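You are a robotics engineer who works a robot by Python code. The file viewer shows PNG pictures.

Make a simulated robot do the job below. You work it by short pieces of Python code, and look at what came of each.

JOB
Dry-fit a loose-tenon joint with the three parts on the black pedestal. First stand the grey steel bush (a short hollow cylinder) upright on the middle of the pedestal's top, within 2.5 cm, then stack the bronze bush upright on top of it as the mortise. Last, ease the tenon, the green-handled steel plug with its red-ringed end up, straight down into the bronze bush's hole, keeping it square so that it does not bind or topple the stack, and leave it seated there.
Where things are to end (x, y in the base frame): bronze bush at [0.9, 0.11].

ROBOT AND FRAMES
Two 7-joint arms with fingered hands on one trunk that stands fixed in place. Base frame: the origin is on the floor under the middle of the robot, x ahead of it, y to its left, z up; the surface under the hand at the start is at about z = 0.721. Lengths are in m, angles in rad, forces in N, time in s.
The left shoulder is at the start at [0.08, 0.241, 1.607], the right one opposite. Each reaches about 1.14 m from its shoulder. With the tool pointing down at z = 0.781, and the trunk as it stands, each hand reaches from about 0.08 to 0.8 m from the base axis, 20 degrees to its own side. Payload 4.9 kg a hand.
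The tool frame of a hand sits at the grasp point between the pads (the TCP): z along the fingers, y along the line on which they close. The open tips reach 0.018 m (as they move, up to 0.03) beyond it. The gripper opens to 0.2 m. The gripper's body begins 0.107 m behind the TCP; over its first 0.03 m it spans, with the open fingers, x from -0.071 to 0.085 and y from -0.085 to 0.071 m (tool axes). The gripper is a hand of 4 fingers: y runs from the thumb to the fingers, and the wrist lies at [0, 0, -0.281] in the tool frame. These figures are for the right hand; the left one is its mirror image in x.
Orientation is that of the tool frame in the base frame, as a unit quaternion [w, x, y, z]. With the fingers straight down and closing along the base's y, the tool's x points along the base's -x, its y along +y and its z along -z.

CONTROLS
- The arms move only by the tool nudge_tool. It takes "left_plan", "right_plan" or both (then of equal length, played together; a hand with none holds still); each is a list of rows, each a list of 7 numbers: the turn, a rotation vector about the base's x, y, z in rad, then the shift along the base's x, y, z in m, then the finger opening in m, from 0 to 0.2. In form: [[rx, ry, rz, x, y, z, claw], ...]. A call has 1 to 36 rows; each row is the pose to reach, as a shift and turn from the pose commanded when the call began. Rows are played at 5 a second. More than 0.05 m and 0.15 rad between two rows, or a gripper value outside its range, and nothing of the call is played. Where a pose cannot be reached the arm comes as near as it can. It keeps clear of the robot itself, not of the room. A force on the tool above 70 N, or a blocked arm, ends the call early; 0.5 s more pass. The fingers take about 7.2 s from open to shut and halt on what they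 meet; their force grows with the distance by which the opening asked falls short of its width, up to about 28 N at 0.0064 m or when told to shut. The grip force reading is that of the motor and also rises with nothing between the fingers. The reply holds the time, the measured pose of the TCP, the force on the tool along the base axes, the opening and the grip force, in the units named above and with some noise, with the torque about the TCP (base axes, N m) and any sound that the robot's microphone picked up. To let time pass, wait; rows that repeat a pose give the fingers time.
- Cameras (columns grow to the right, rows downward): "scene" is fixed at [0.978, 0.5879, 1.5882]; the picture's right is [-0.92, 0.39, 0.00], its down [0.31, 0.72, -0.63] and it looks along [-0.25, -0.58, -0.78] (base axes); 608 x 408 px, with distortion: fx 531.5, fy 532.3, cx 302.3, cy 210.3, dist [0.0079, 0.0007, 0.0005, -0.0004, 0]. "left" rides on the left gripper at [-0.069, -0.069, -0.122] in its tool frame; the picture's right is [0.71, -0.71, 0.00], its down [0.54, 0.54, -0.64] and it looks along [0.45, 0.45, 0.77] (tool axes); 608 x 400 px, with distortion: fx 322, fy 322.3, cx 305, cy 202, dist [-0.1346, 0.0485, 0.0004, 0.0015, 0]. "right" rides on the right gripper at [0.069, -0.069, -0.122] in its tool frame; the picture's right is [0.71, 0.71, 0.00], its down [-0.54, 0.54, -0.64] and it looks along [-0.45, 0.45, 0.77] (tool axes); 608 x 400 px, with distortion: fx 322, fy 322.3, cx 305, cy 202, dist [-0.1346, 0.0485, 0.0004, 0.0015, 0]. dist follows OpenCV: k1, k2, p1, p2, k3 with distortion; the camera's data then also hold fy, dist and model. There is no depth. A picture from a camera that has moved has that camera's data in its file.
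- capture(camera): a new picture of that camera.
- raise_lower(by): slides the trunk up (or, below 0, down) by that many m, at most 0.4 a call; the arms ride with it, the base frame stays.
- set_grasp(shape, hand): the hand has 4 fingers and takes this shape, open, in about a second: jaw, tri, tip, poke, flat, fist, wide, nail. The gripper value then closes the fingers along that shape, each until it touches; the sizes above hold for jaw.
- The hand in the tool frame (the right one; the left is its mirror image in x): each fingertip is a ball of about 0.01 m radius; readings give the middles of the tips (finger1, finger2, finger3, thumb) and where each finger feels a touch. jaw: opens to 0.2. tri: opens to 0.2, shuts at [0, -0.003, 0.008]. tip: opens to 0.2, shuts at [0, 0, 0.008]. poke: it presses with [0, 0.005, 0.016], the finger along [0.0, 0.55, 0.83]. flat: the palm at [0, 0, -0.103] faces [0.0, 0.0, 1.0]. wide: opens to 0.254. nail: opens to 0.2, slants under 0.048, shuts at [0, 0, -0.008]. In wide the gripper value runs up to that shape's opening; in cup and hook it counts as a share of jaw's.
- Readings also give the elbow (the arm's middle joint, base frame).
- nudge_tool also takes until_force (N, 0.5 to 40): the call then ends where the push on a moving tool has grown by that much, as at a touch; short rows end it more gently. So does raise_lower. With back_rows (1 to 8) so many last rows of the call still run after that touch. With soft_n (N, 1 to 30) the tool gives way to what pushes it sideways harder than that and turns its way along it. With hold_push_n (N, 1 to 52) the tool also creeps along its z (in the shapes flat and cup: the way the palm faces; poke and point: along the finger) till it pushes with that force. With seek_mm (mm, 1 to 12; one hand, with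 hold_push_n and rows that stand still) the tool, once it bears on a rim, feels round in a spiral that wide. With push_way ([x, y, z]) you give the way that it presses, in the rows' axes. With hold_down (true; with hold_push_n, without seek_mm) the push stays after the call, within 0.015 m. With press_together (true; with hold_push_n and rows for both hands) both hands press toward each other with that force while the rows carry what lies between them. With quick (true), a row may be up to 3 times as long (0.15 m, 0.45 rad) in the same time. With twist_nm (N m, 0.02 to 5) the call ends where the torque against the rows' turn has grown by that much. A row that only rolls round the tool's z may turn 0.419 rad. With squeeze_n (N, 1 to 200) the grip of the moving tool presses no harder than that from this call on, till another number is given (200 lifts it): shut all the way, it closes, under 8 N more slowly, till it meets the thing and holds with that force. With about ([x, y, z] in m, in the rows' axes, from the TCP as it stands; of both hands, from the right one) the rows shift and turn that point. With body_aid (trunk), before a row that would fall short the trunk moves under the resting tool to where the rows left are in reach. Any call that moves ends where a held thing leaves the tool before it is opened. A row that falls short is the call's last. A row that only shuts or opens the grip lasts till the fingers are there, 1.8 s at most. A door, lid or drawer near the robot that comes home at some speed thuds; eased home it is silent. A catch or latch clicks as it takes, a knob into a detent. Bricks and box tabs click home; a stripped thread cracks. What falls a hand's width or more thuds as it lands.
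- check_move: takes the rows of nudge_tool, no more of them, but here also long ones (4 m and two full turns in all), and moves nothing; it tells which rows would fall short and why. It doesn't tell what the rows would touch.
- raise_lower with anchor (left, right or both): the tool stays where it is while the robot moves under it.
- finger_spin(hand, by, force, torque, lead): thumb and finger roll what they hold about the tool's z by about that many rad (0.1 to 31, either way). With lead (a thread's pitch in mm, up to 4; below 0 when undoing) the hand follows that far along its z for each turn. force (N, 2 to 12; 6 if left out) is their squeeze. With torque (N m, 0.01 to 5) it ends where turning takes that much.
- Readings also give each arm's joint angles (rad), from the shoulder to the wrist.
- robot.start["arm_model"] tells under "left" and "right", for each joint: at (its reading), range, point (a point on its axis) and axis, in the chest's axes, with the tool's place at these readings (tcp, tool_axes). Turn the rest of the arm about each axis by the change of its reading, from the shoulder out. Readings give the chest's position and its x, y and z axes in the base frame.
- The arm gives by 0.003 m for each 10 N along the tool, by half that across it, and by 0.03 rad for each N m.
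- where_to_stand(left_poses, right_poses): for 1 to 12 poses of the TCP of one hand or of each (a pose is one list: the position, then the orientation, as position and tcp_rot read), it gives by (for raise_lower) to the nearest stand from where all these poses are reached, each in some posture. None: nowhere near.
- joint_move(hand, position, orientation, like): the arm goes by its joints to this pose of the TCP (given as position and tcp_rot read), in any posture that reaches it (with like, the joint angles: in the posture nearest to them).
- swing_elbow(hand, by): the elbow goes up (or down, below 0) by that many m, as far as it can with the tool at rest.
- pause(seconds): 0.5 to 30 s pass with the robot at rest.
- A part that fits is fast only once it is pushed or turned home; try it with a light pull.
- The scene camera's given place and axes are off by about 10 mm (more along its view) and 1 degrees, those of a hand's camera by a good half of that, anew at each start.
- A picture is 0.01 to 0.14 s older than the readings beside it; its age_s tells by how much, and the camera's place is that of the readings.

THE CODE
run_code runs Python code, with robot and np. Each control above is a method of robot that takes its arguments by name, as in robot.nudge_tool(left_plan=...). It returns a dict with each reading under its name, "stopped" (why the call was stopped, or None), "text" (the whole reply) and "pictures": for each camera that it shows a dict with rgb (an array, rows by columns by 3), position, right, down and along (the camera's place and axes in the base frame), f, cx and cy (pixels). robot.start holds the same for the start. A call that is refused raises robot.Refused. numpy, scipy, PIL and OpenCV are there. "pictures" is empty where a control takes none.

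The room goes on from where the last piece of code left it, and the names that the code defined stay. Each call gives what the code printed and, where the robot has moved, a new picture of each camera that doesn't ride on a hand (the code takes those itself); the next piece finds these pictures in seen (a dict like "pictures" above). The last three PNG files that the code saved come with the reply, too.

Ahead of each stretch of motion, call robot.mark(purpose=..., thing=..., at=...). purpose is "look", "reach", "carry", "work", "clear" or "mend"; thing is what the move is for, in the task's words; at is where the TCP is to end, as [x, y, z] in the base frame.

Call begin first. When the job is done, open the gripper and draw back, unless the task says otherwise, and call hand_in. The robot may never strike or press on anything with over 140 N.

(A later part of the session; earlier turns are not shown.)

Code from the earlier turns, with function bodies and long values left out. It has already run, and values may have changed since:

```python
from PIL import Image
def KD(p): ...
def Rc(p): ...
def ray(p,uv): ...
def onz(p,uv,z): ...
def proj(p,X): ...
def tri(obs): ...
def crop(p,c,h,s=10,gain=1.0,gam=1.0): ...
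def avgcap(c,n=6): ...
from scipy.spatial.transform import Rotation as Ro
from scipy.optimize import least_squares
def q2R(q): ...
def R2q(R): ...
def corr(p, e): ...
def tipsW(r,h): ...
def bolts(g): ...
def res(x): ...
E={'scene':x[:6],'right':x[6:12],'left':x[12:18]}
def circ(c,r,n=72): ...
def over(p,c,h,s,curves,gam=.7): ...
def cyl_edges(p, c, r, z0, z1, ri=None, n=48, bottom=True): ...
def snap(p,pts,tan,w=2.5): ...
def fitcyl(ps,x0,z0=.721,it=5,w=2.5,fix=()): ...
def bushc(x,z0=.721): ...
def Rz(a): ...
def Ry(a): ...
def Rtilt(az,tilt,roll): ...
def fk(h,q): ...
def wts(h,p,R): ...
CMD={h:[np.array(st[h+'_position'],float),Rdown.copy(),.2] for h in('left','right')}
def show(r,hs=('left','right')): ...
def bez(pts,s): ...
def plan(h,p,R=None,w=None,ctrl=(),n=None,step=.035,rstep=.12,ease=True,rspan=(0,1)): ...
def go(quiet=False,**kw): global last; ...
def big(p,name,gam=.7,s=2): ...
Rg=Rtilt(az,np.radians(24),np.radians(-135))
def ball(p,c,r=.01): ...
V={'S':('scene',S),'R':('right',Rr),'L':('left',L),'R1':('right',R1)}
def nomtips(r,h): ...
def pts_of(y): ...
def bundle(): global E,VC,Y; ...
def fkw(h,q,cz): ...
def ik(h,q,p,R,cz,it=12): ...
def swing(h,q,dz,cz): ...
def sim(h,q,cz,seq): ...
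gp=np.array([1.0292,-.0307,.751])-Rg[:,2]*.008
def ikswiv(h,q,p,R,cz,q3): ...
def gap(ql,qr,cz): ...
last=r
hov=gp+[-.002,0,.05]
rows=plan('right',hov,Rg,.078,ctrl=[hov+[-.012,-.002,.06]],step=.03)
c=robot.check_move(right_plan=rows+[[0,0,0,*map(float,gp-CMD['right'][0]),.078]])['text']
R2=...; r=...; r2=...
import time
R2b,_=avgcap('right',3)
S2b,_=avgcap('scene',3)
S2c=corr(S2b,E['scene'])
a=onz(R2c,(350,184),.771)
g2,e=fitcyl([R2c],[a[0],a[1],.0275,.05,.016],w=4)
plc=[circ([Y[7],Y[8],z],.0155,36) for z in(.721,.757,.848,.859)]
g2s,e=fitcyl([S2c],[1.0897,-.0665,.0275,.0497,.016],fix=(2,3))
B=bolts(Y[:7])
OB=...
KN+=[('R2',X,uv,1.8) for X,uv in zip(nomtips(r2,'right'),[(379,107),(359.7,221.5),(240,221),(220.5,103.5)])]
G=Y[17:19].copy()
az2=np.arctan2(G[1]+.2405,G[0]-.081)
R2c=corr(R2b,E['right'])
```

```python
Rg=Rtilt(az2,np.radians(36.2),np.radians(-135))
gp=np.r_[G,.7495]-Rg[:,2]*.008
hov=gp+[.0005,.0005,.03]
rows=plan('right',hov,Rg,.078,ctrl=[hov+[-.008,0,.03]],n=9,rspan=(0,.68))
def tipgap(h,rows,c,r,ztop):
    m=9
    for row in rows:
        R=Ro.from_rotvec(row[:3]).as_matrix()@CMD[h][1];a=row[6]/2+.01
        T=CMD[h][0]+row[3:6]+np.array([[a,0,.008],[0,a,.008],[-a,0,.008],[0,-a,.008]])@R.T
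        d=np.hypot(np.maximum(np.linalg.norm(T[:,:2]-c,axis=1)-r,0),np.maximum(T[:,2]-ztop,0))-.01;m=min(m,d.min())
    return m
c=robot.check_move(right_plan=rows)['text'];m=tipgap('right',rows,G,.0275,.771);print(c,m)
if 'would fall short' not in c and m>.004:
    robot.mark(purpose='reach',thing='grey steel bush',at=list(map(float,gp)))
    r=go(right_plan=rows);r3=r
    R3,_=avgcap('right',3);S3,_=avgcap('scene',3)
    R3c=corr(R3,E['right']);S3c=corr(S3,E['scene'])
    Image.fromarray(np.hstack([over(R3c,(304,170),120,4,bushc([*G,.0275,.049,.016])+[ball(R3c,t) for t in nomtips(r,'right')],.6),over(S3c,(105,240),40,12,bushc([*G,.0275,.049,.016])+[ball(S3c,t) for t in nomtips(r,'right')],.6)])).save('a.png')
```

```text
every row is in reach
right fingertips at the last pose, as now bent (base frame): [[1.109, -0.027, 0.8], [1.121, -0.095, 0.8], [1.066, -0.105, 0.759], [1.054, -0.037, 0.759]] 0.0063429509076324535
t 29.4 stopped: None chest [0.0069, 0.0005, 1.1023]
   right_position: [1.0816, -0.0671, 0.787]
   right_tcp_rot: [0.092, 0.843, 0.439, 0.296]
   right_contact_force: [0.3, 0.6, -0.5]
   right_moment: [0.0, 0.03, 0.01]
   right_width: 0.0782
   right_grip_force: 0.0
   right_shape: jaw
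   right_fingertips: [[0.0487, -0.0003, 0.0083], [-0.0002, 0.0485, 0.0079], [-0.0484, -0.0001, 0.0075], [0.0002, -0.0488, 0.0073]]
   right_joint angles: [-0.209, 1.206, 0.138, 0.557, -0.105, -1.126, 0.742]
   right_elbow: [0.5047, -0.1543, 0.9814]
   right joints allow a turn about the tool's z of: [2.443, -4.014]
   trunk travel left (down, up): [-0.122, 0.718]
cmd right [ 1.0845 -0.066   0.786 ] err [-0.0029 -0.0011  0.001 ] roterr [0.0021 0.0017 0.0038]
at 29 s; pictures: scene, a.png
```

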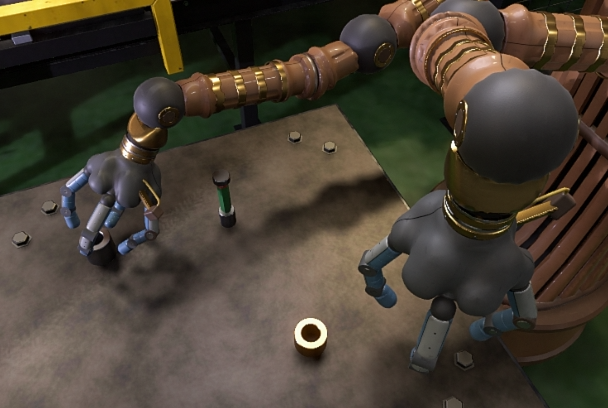

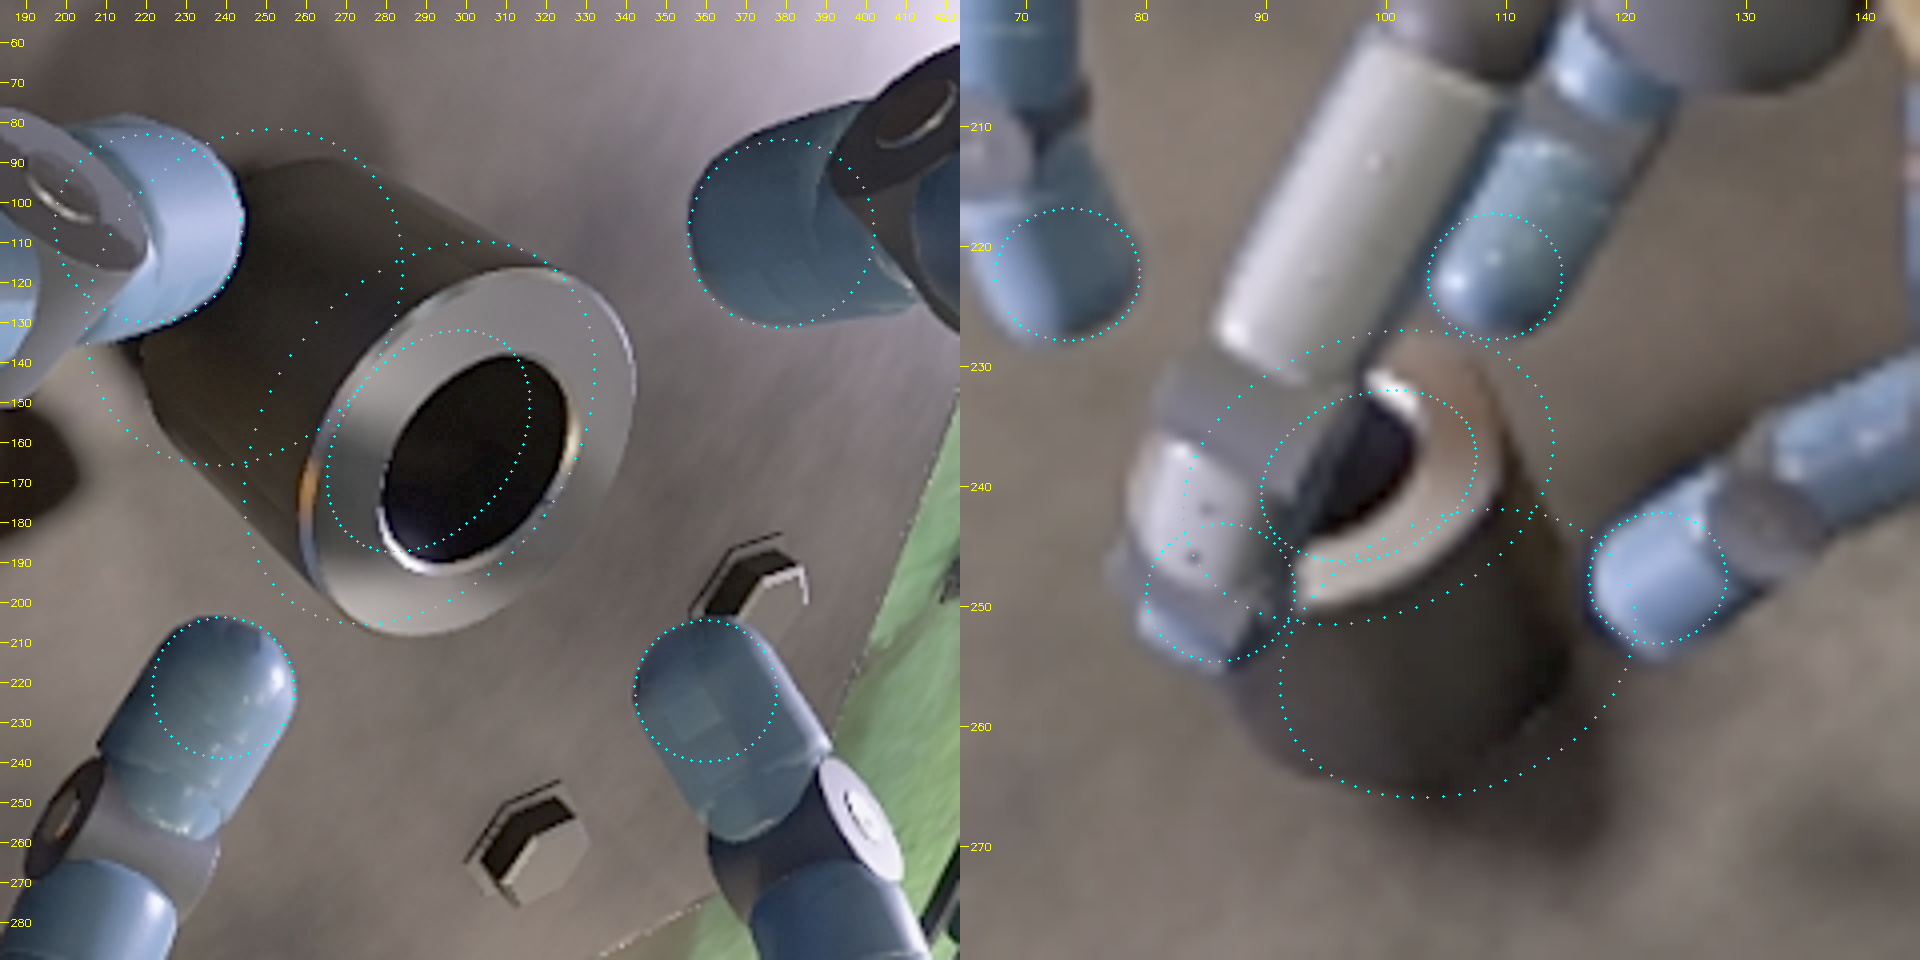

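```python
print(r3['text'][-600:])
time.sleep(2)
R3b,_=avgcap('right',3);S3b,_=avgcap('scene',3)
for p in (R3,R3b):
    pc=corr(p,E['right']);a=onz(pc,(302,164),.770)
    g3,e=fitcyl([pc],[a[0],a[1],.0275,.049,.016],w=4);print(a,g3,e)
for p in (R2,R2b):
    pc=corr(p,E['right']);print(fitcyl([pc],g2,w=4))
R3c=corr(R3b,E['right']);S3c=corr(S3b,E['scene'])
T=nomtips(r3,'right');print(T,np.linalg.norm(T[:,:2]-g3[:2],axis=1)-.0375)
Image.fromarray(np.hstack([over(R3c,(304,170),120,4,bushc(g3)+[[B[1,-1,0],B[1,-1,1]]],.5),over(S3c,(105,240),40,12,bushc(g3),.6)])).save('a.png')
big(R3b,'b.png',.6)
print(np.array(rows))
q=r2['right_joint angles'];p0=CMD['right'][0]-rows[-1][3:6];R0=Ro.from_rotvec(rows[-1][:3]).as_matrix().T@CMD['right'][1]
for row in rows:
    q,e=ik('right',q,p0+row[3:6],Ro.from_rotvec(row[:3]).as_matrix()@R0,1.102);print(q)
print(fkw('right',r3['right_joint angles'],1.1023)[0],r3['right_position'])
```

```text
]
right_contact_force: [0.3, 0.6, -0.5]
right_moment: [0.0, 0.03, 0.01]
right_width: 0.0782
right_grip_force: 0.0
right_shape: jaw
right_fingertips: [[0.0487, -0.0003, 0.0083], [-0.0002, 0.0485, 0.0079], [-0.0484, -0.0001, 0.0075], [0.0002, -0.0488, 0.0073]]
right_joint angles: [-0.209, 1.206, 0.138, 0.557, -0.105, -1.126, 0.742]
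right_elbow: [0.5047, -0.1543, 0.9814]
right joints allow a turn about the tool's z of: [2.443, -4.014]
trunk travel left (down, up): [-0.122, 0.718]
chest position: [0.0069, 0.0005, 1.1023]
chest axes: [[1.0, 0.0, -0.0063], [0.0, 1.0, -0.0004], [0.0063, 0.0004, 1.0]]
[ 1.096 -0.069  0.77 ] [ 1.0974 -0.0703  0.0279  0.0487  0.0159] 0.41889619798884115
[ 1.096 -0.069  0.77 ] [ 1.0972 -0.0702  0.0278  0.0489  0.0158] 0.44203151478036573
(array([ 1.0886, -0.0649,  0.0279,  0.0484,  0.0159]), np.float64(0.4027345272078496))
(array([ 1.0887, -0.0649,  0.028 ,  0.0484,  0.0159]), np.float64(0.39362151610237883))
[[ 1.1076 -0.0275  0.8009]
 [ 1.1195 -0.0952  0.8007]
 [ 1.065  -0.1047  0.7603]
 [ 1.0528 -0.0371  0.7603]] [ 0.0064 -0.004   0.0098  0.0179]
[[ 0.0023 -0.0119 -0.0025  0.0026 -0.0017  0.0004  0.078 ]
 [ 0.0092 -0.0469 -0.0098  0.0102 -0.0067  0.0012  0.078 ]
 [ 0.0176 -0.0896 -0.0186  0.0196 -0.0127  0.0016  0.078 ]
 [ 0.0259 -0.1323 -0.0275  0.029  -0.0186  0.001   0.078 ]
 [ 0.0343 -0.175  -0.0364  0.0384 -0.0242 -0.0008  0.078 ]
 [ 0.041  -0.209  -0.0435  0.0475 -0.0293 -0.0047  0.078 ]
 [ 0.041  -0.209  -0.0435  0.0553 -0.0331 -0.0115  0.078 ]
 [ 0.041  -0.209  -0.0435  0.0596 -0.0345 -0.0194  0.078 ]
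 [ 0.041  -0.209  -0.0435  0.0605 -0.0346 -0.0224  0.078 ]]
[-0.2493  1.2655  0.1295  0.546  -0.1136 -1.3764  0.7533]
[-0.2451  1.2464  0.1306  0.5769 -0.113  -1.3524  0.7519]
[-0.2397  1.2258  0.132   0.6067 -0.1121 -1.3178  0.7507]
[-0.234   1.2072  0.1336  0.6289 -0.1112 -1.2777  0.7501]
[-0.2283  1.1897  0.1353  0.6445 -0.1101 -1.2321  0.7502]
[-0.2216  1.1825  0.1368  0.6361 -0.1091 -1.1819  0.7504]
[-0.21    1.2174  0.1369  0.5475 -0.1087 -1.1288  0.7486]
[-0.203   1.2415  0.1365  0.4783 -0.1093 -1.0843  0.7498]
[-0.2015  1.2474  0.1363  0.4589 -0.1096 -1.071   0.7507]
[ 1.0784 -0.0657  0.7915] [1.0816, -0.0671, 0.787]
at 29 s; pictures: a.png, b.png
```

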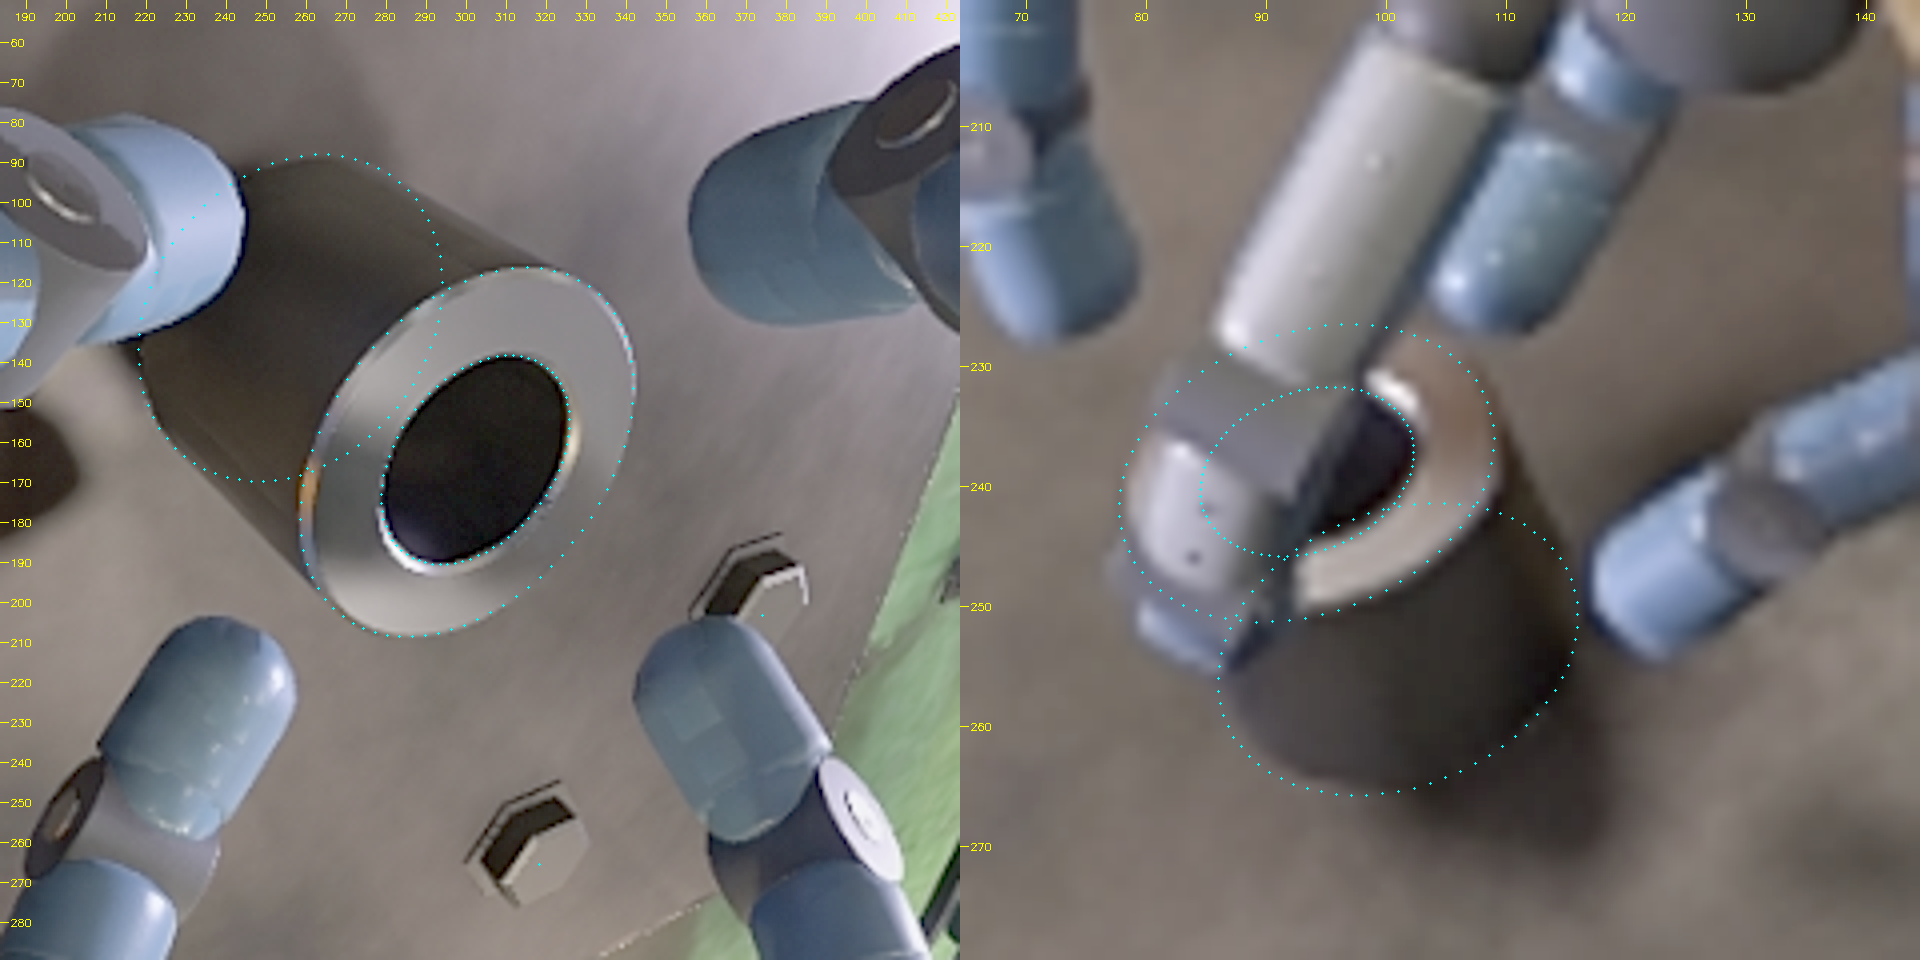

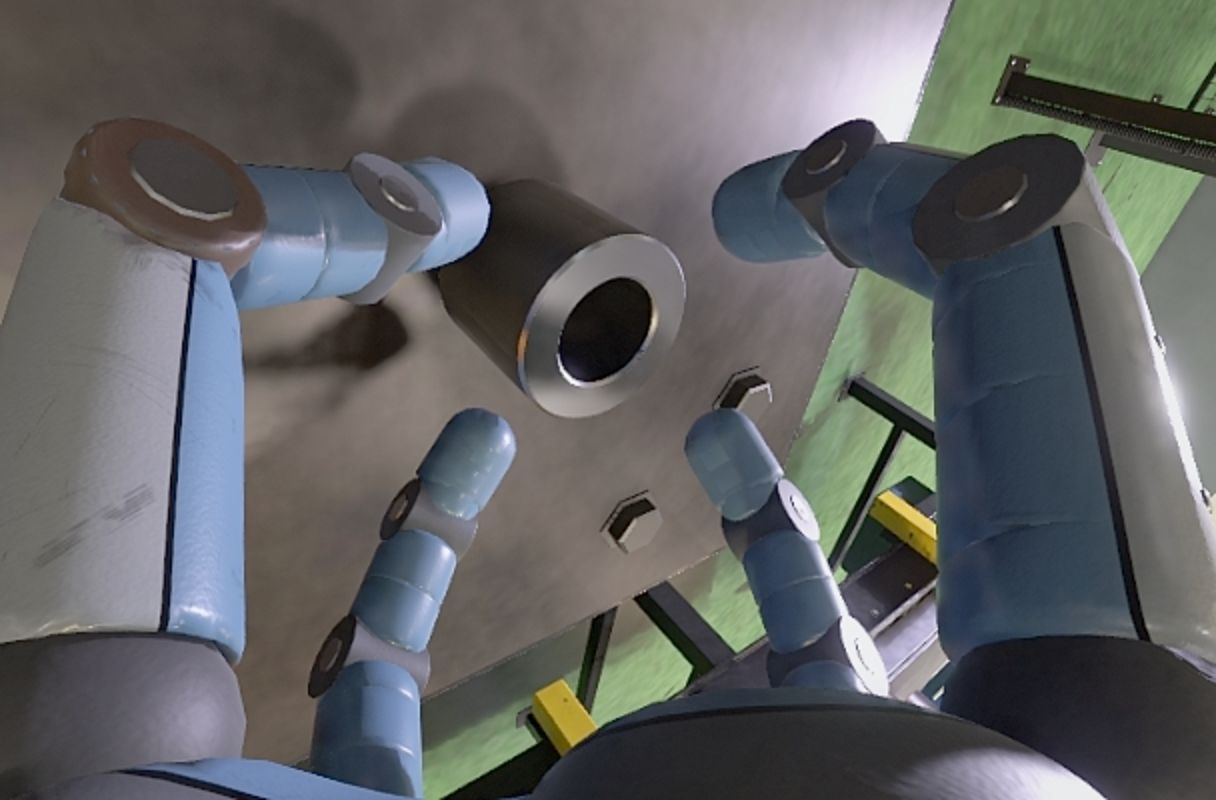

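```python
G=np.array([1.0973,-.0704])
Rg=Rtilt(az2,np.radians(37.3),np.radians(-135))
gp=np.r_[G,.7515]-Rg[:,2]*.008
tgt=gp+[.0015,.0008,0]
rows=plan('right',tgt,Rg,.074,ctrl=[tgt+[0,0,.024]],n=9,rspan=(0,.4))
rows+=[rows[-1]]*2
sim('right',last['right_joint angles'],1.102,[('g',tgt,Rg,1.102)])
c=robot.check_move(right_plan=rows)['text'];m=tipgap('right',rows,G,.0278,.770);print(c,m)
if 'would fall short' not in c and m>.002:
    robot.mark(purpose='reach',thing='grey steel bush',at=list(map(float,gp)))
    r=go(right_plan=rows,until_force=6);r4=r
    R4,_=avgcap('right',3);S4,_=avgcap('scene',3)
    R4c=corr(R4,E['right']);S4c=corr(S4,E['scene'])
    g4,e=fitcyl([R4c],[*G,.0278,.0488,.016],w=4);print(g4,e)
    T=nomtips(r,'right');print(T,T.mean(0),np.linalg.norm(T[:,:2]-g4[:2],axis=1)-.0378)
    Image.fromarray(np.hstack([over(R4c,(304,190),120,4,bushc([*G,.0278,.0488,.016])+[ball(R4c,t) for t in T],.6),over(S4c,(100,245),40,12,bushc([*G,.0278,.0488,.016])+[ball(S4c,t) for t in T],.6)])).save('a.png')
```

```text
g [-0.17  1.36  0.13  0.15 -0.12 -0.86  0.76] minq6 -1.11 elbow [ 0.522 -0.168  1.048] e 0.0005
every row is in reach
right fingertips at the last pose, as now bent (base frame): [[1.118, -0.031, 0.773], [1.13, -0.1, 0.773], [1.076, -0.109, 0.731], [1.064, -0.041, 0.731]] 0.0032557053600865155
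t 31.9 stopped: None chest [0.0065, 0.0005, 1.1023]
   right_position: [1.0945, -0.0705, 0.7596]
   right_tcp_rot: [0.094, 0.841, 0.438, 0.304]
   right_contact_force: [-0.7, 0.6, 3.8]
   right_mean force: [-0.73, 0.84, 3.43]
   right_moment: [0.1, 0.11, -0.03]
   right_width: 0.0729
   right_grip_force: 0.1
   right_shape: jaw
   right_fingertips: [[0.0469, 0.0, 0.0084], [-0.0001, 0.047, 0.0081], [-0.0471, -0.0002, 0.0081], [-0.0002, -0.0465, 0.0084]]
   right_touch: [-, -, -, [-0.0063, -0.049, 0.0185]]
   right_joint angles: [-0.187, 1.272, 0.138, 0.344, -0.103, -0.958, 0.742]
   right_elbow: [0.5153, -0.1654, 1.0117]
   right joints allow a turn about the tool's z of: [2.269, -3.84]
   trunk travel left (down, up): [-0.122, 0.718]
cmd right [ 1.094  -0.0704  0.7579] err [ 0.0005 -0.0001  0.0017] roterr [0.0026 0.004  0.0042]
[ 1.098  -0.0711  0.0281  0.0479  0.0159] 0.3995208261859014
[[ 1.1195 -0.0324  0.7733]
 [ 1.1312 -0.0978  0.7732]
 [ 1.0789 -0.107   0.733 ]
 [ 1.0677 -0.0418  0.7335]] [ 1.0993 -0.0697  0.7533] [0.0064 0.0048 0.0029 0.0044]
at 32 s; pictures: scene, a.png
```

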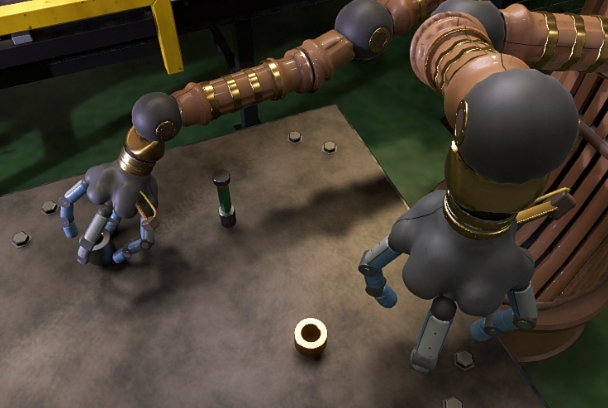

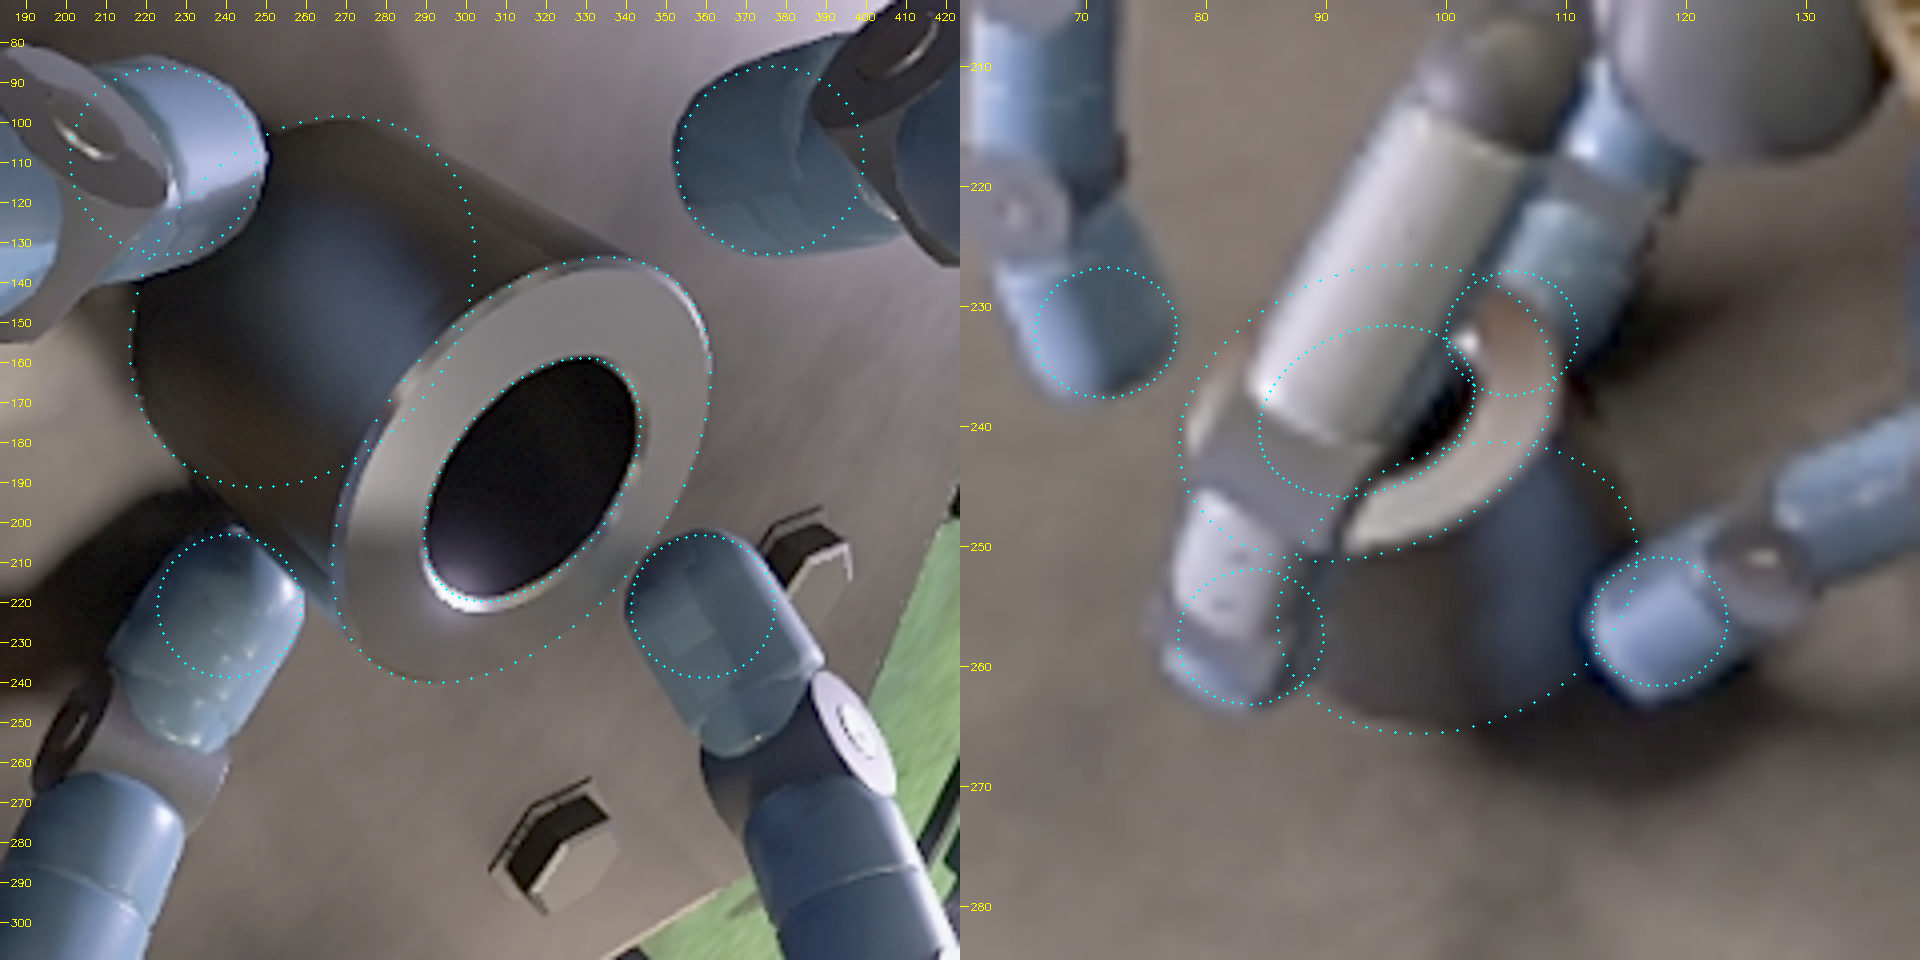

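```python
rows=[[0,0,0,-.0006,-.0004,0,.070],[0,0,0,-.0012,-.0007,-.0004,.066],[0,0,0,-.0012,-.0007,-.0008,.062]]+[[0,0,0,-.0012,-.0007,-.0008,.045]]*4
r=go(right_plan=rows,squeeze_n=24);r5=r
R5,_=avgcap('right',3);S5,_=avgcap('scene',3)
R5c=corr(R5,E['right']);S5c=corr(S5,E['scene'])
g5,e=fitcyl([R5c],[*G,.0278,.0488,.016],w=4);print(g5,e)
T=tipsW(r,'right');print(T,T.mean(0),np.linalg.norm(T[:,:2]-g5[:2],axis=1)-.0378)
Image.fromarray(np.hstack([over(R5c,(304,190),120,4,bushc([*G,.0278,.0488,.016])+[ball(R5c,t) for t in T],.6),over(S5c,(100,245),40,12,bushc([*G,.0278,.0488,.016])+[ball(S5c,t) for t in T],.6)])).save('a.png')
```

```text
t 33.8 stopped: None chest [0.0068, 0.0005, 1.1023]
   right_position: [1.0917, -0.0704, 0.7579]
   right_tcp_rot: [0.095, 0.841, 0.438, 0.303]
   right_contact_force: [0.8, 0.5, 1.6]
   right_mean force: [0.51, 0.39, 1.41]
   right_moment: [-0.08, 0.17, 0.01]
   right_width: 0.0668
   right_grip_force: 23.7
   right_shape: jaw
   right_fingertips: [[0.0375, 0.0001, 0.004], [-0.0005, 0.0353, 0.0046], [-0.038, 0.0013, 0.0064], [0.0011, -0.0392, 0.0057]]
   right_touch: [[0.0312, -0.0003, 0.0026], [0.0014, 0.0303, 0.0026], [-0.0319, -0.0025, 0.0117], [-0.0014, -0.0335, 0.0083]]
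   right_joint angles: [-0.19, 1.248, 0.138, 0.396, -0.103, -0.99, 0.74]
   right_elbow: [0.5119, -0.1645, 1.0017]
   right joints allow a turn about the tool's z of: [2.269, -3.84]
   trunk travel left (down, up): [-0.122, 0.718]
cmd right [ 1.0928 -0.0711  0.7571] err [-0.0011  0.0007  0.0008] roterr [0.     0.0048 0.0034]
[ 1.0984 -0.0727  0.0291  0.0475  0.0167] 0.7597692036515571
[[ 1.1104 -0.0403  0.7707]
 [ 1.1182 -0.0914  0.769 ]
 [ 1.0799 -0.1007  0.7371]
 [ 1.0689 -0.0455  0.7371]] [ 1.0944 -0.0695  0.7535] [-0.0032 -0.0106 -0.0043  0.0023]
at 34 s; pictures: scene, a.png
```

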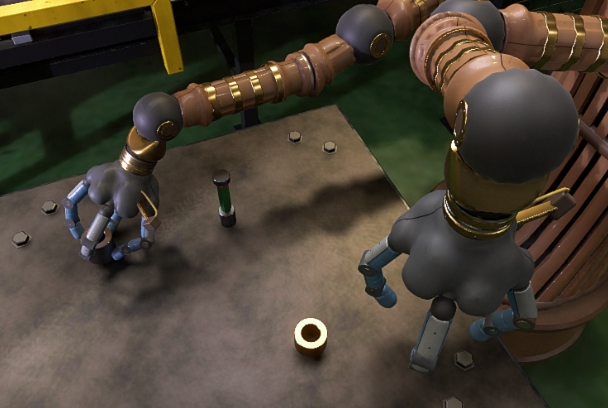

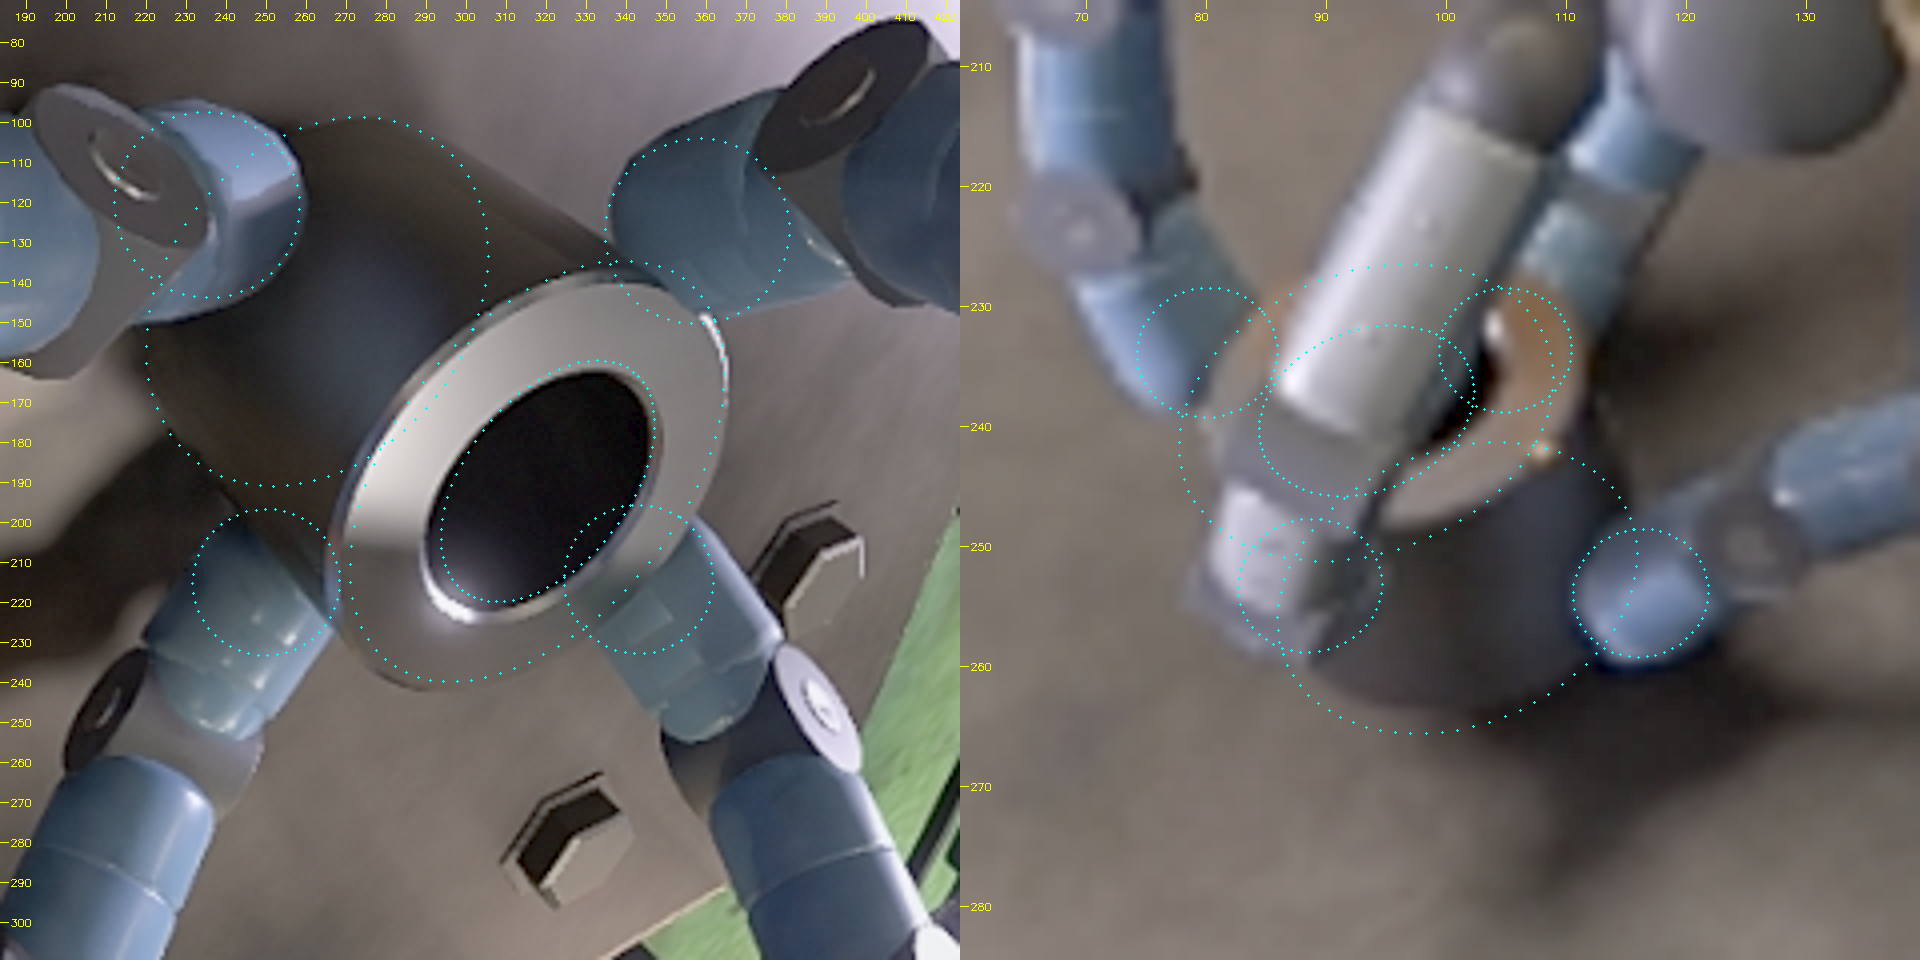

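```python
def frame(tx,ty): return Ro.from_rotvec([tx,ty,0]).as_matrix()
def tcyl(p,y,r,h,ri,**k):
    # y: top centre (3), tilt rotvec x,y
    F=frame(y[3],y[4]);o=F.T@(p['position']-y[:3])
    pts,tan=cyl_edges({'position':o},[0,0],r,-h,0,ri,**k)
    return pts@F.T+y[:3],tan@F.T
def fitt(ps,y0,r,h,ri,w=4,it=6,masks=None,wts=None,prior=None):
    y=np.array(y0,float)
    for i in range(it):
        ms=[snap(p,*tcyl(p,y,r,h,ri),w=(w if i<3 else 1.8) if p['f']<400 else 2) for p in ps]
        def f(z):
            out=[]
            for j,(p,(m,n,g)) in enumerate(zip(ps,ms)):
                e=((proj(p,tcyl(p,z,r,h,ri)[0])-m)*n).sum(1)*np.clip(g/.04,0,1)
                if masks and masks[j]: e=e*np.array([masks[j](u) for u in m])
                out.append(e*(wts[j] if wts else 1))
            if prior: out.append(prior(z))
            return np.concatenate(out)
        s=least_squares(f,y,loss='cauchy',f_scale=.7,x_scale=[.001]*3+[.03]*2);y=s.x
    return y,np.median(np.abs(s.fun))
def tc(y,r,h,ri):
    F=frame(y[3],y[4]);return [c@F.T+y[:3] for c in(circ([0,0,0],r),circ([0,0,-h],r),circ([0,0,0],ri))]
print('before',fitt([R4c],[*G,.7698,0,0],.0279,.0487,.0159))
y5,e=fitt([R5c],[*G,.7698,0,0],.0279,.0487,.0159);print('held',y5,e)
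T0=np.array([.901,.110])
Rp=Rz(np.radians(5))@Rg
off=Rz(np.radians(5))@(np.array(r5['right_position'])-np.r_[1.0955,-.0705,.721])
over_t=np.r_[T0,.721]+off+[0,0,.016]
p0=CMD['right'][0]
rows=plan('right',over_t,Rp,ctrl=[p0+[-.004,0,.045],[1.05,.13,.785],[.93,.115,.785]],n=22)
c=robot.check_move(right_plan=rows)['text'];print(c);print(np.array(rows)[:,3:6]+p0)
qq=sim('right',last['right_joint angles'],1.102,[('g',over_t,Rp,1.102)]);print(gap(last['left_joint angles'],qq,1.102),fkw('right',qq,1.102)[2])
# clearance of hand axis / forearm axis to the plug's top
q=last['right_joint angles']
for row in rows[::3]:
    q,_=ik('right',q,p0+row[3:6],Ro.from_rotvec(row[:3]).as_matrix()@Rg,1.102);p,R,pt=fkw('right',q,1.102)
    pg=np.array([[.849,-.051,z] for z in np.linspace(.72,.859,15)])
    print([round(np.linalg.norm(pg-(p-R[:,2]*d),axis=1).min(),3) for d in(0,.06,.12,.17,.28)],np.linalg.norm(np.linspace(pt[3],pt[5],20)-pg[-1],axis=1).min())
```

```text
before (array([ 1.0979, -0.0709,  0.769 , -0.0059, -0.0063]), np.float64(0.1926411006138021))
held [ 1.0946 -0.0705  0.7712  0.011  -0.0675] 0.19897594523543582
every row is in reach
right fingertips at the last pose, as now bent (base frame): [[0.912, 0.14, 0.786], [0.924, 0.09, 0.785], [0.886, 0.078, 0.753], [0.871, 0.131, 0.753]]
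[[ 1.0926 -0.071   0.759 ]
 [ 1.0917 -0.0689  0.7644]
 [ 1.0894 -0.062   0.7708]
 [ 1.0855 -0.0502  0.7764]
 [ 1.08   -0.0348  0.7806]
 [ 1.0736 -0.019   0.7834]
 [ 1.0665 -0.0034  0.7851]
 [ 1.0586  0.0118  0.7862]
 [ 1.0498  0.0266  0.7869]
 [ 1.0402  0.0409  0.7871]
 [ 1.0296  0.0545  0.787 ]
 [ 1.018   0.0672  0.7866]
 [ 1.0053  0.0788  0.786 ]
 [ 0.9916  0.0891  0.7852]
 [ 0.9767  0.0977  0.7841]
 [ 0.961   0.1045  0.7829]
 [ 0.9445  0.1091  0.7814]
 [ 0.9278  0.1114  0.7796]
 [ 0.9143  0.1116  0.7777]
 [ 0.9047  0.1108  0.7759]
 [ 0.8991  0.1101  0.7745]
 [ 0.8972  0.1098  0.7739]]
   g [-0.49  0.79  0.09  1.34 -0.15 -1.48  0.9 ] minq6 -1.48 elbow [ 0.389 -0.08   0.816] e 0.0000
0.25976227737354934 [[ 0.0821 -0.24    1.2125]
 [ 0.0821 -0.24    1.1022]
 [ 0.166  -0.1951  1.0076]
 [ 0.3891 -0.0797  0.8163]
 [ 0.512  -0.0255  0.8502]
 [ 0.7328  0.0663  0.9972]
 [ 0.7738  0.0771  0.9415]]
[np.float64(0.244), np.float64(0.209), np.float64(0.175), np.float64(0.151), np.float64(0.153)] 0.14236106243237462
[np.float64(0.236), np.float64(0.201), np.float64(0.166), np.float64(0.146), np.float64(0.159)] 0.1460481650236448
[np.float64(0.223), np.float64(0.186), np.float64(0.151), np.float64(0.134), np.float64(0.158)] 0.14413970811680446
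[np.float64(0.212), np.float64(0.177), np.float64(0.144), np.float64(0.131), np.float64(0.163)] 0.15078395193626312
[np.float64(0.203), np.float64(0.172), np.float64(0.144), np.float64(0.136), np.float64(0.176)] 0.1676621641773919
[np.float64(0.192), np.float64(0.166), np.float64(0.146), np.float64(0.144), np.float64(0.194)] 0.1900900495822255
[np.float64(0.175), np.float64(0.156), np.float64(0.145), np.float64(0.151), np.float64(0.21)] 0.2101667606740501
[np.float64(0.168), np.float64(0.152), np.float64(0.144), np.float64(0.152), np.float64(0.215)] 0.21531587725942844
at 34 s; pictures: scene
```

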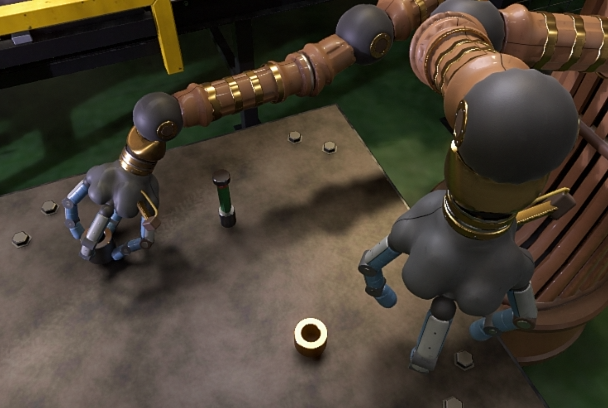

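```python
dR=Rz(np.radians(3))@frame(y5[3]+.005,y5[4]+.005).T
Rp=dR@Rg
off=dR@(np.array(r5['right_position'])-y5[:3])
over_t=np.r_[T0,.721+.0487+.014]+off
rows=plan('right',over_t,Rp,ctrl=[p0+[-.004,0,.06],[1.06,.135,.79],[.93,.115,.79]],n=22,rspan=(.15,1))
c=robot.check_move(right_plan=rows)['text'];print(c)
if 'would fall short' not in c:
    robot.mark(purpose='carry',thing='grey steel bush',at=list(map(float,over_t-[0,0,.014])))
    r=go(right_plan=rows);r6=r
    R6,_=avgcap('right',3);S6,_=avgcap('scene',3)
    R6c=corr(R6,E['right']);S6c=corr(S6,E['scene'])
    y6,e=fitt([R6c],[*(np.array(r['right_position'])-off),0,0],.0279,.0487,.0159,w=6);print('held',y6,e)
    Image.fromarray(np.hstack([over(R6c,(304,190),120,4,tc(y6,.0279,.0487,.0159),.6),over(S6c,proj(S6c,y6[:3])[0],40,12,tc(y6,.0279,.0487,.0159),.6)])).save('a.png')
```

```text
every row is in reach
right fingertips at the last pose, as now bent (base frame): [[0.914, 0.14, 0.781], [0.924, 0.089, 0.781], [0.884, 0.078, 0.752], [0.87, 0.131, 0.75]]
t 39.3 stopped: None chest [0.0066, 0.0004, 1.103]
   right_position: [0.8959, 0.1094, 0.7703]
   right_tcp_rot: [0.084, 0.838, 0.462, 0.278]
   right_contact_force: [-0.2, -0.3, -7.0]
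   right_moment: [-0.02, 0.04, 0.01]
   right_width: 0.0656
   right_grip_force: 24.3
   right_shape: jaw
   right_fingertips: [[0.0357, -0.0013, 0.0051], [0.0004, 0.0335, 0.0052], [-0.0344, -0.0025, 0.0052], [0.0004, -0.0366, 0.0055]]
   right_touch: [[0.0306, -0.0005, 0.0048], [0.0015, 0.0265, 0.0028], [-0.0272, -0.0022, 0.0055], [-0.0001, -0.0299, 0.0069]]
   right_joint angles: [-0.496, 0.822, 0.084, 1.3, -0.178, -1.532, 0.937]
   right_elbow: [0.3935, -0.0767, 0.8288]
   right joints allow a turn about the tool's z of: [2.618, -4.887]
   trunk travel left (down, up): [-0.122, 0.718]
cmd right [0.8973 0.1097 0.7706] err [-0.0014 -0.0003 -0.0003] roterr [-0.001  -0.0029 -0.004 ]
held [ 0.901   0.1034  0.7761  0.1737 -0.1006] 0.5184295208508198
at 39 s; pictures: scene, a.png
```

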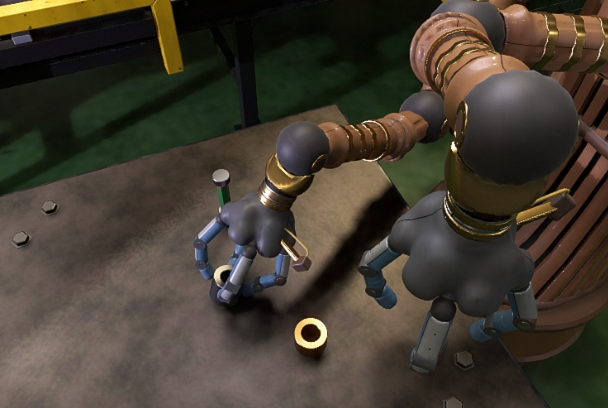

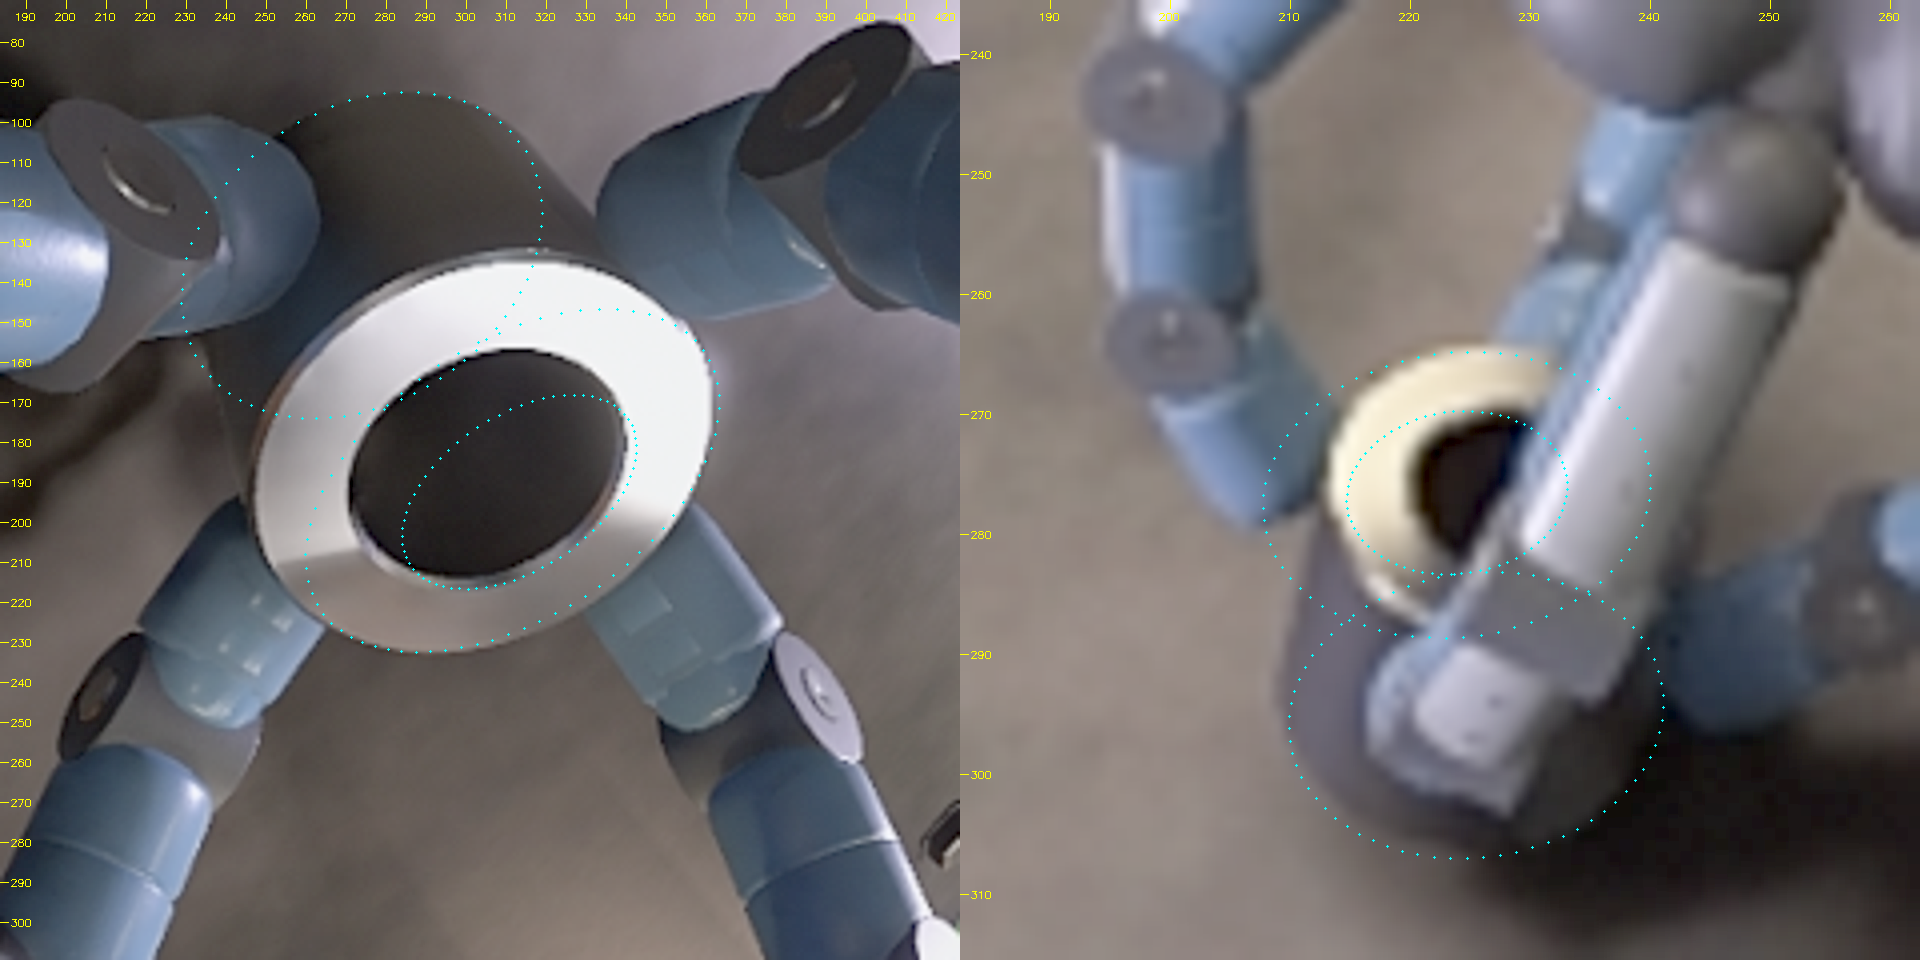

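```python
time.sleep(2)
R6b,_=avgcap('right',3);S6b,_=avgcap('scene',3)
for p in(R6,R6b):
    pc=corr(p,E['right'])
    y6,e=fitt([pc],[*onz(pc,(305.5,186),.782),.08,-.27],.0279,.0487,.0159,w=6,it=8);print(y6,e)
R6c=pc;S6c=corr(S6b,E['scene'])
print(fitt([R6c,S6c],y6,.0279,.0487,.0159,masks=[None,lambda u:u[0]<219 or u[1]<267]))
Image.fromarray(np.hstack([over(R6c,(304,190),120,4,tc(y6,.0279,.0487,.0159),.6),over(S6c,proj(S6c,y6[:3])[0],40,12,tc(y6,.0279,.0487,.0159),.6)])).save('a.png')
```

```text
[ 0.8949  0.1081  0.7767  0.0568 -0.2762] 0.26029138452279466
[ 0.8949  0.1081  0.7768  0.0566 -0.274 ] 0.28010149075104407
(array([ 0.8946,  0.1084,  0.7772,  0.0547, -0.2685]), np.float64(0.10591538075408219))
at 39 s; pictures: a.png
```

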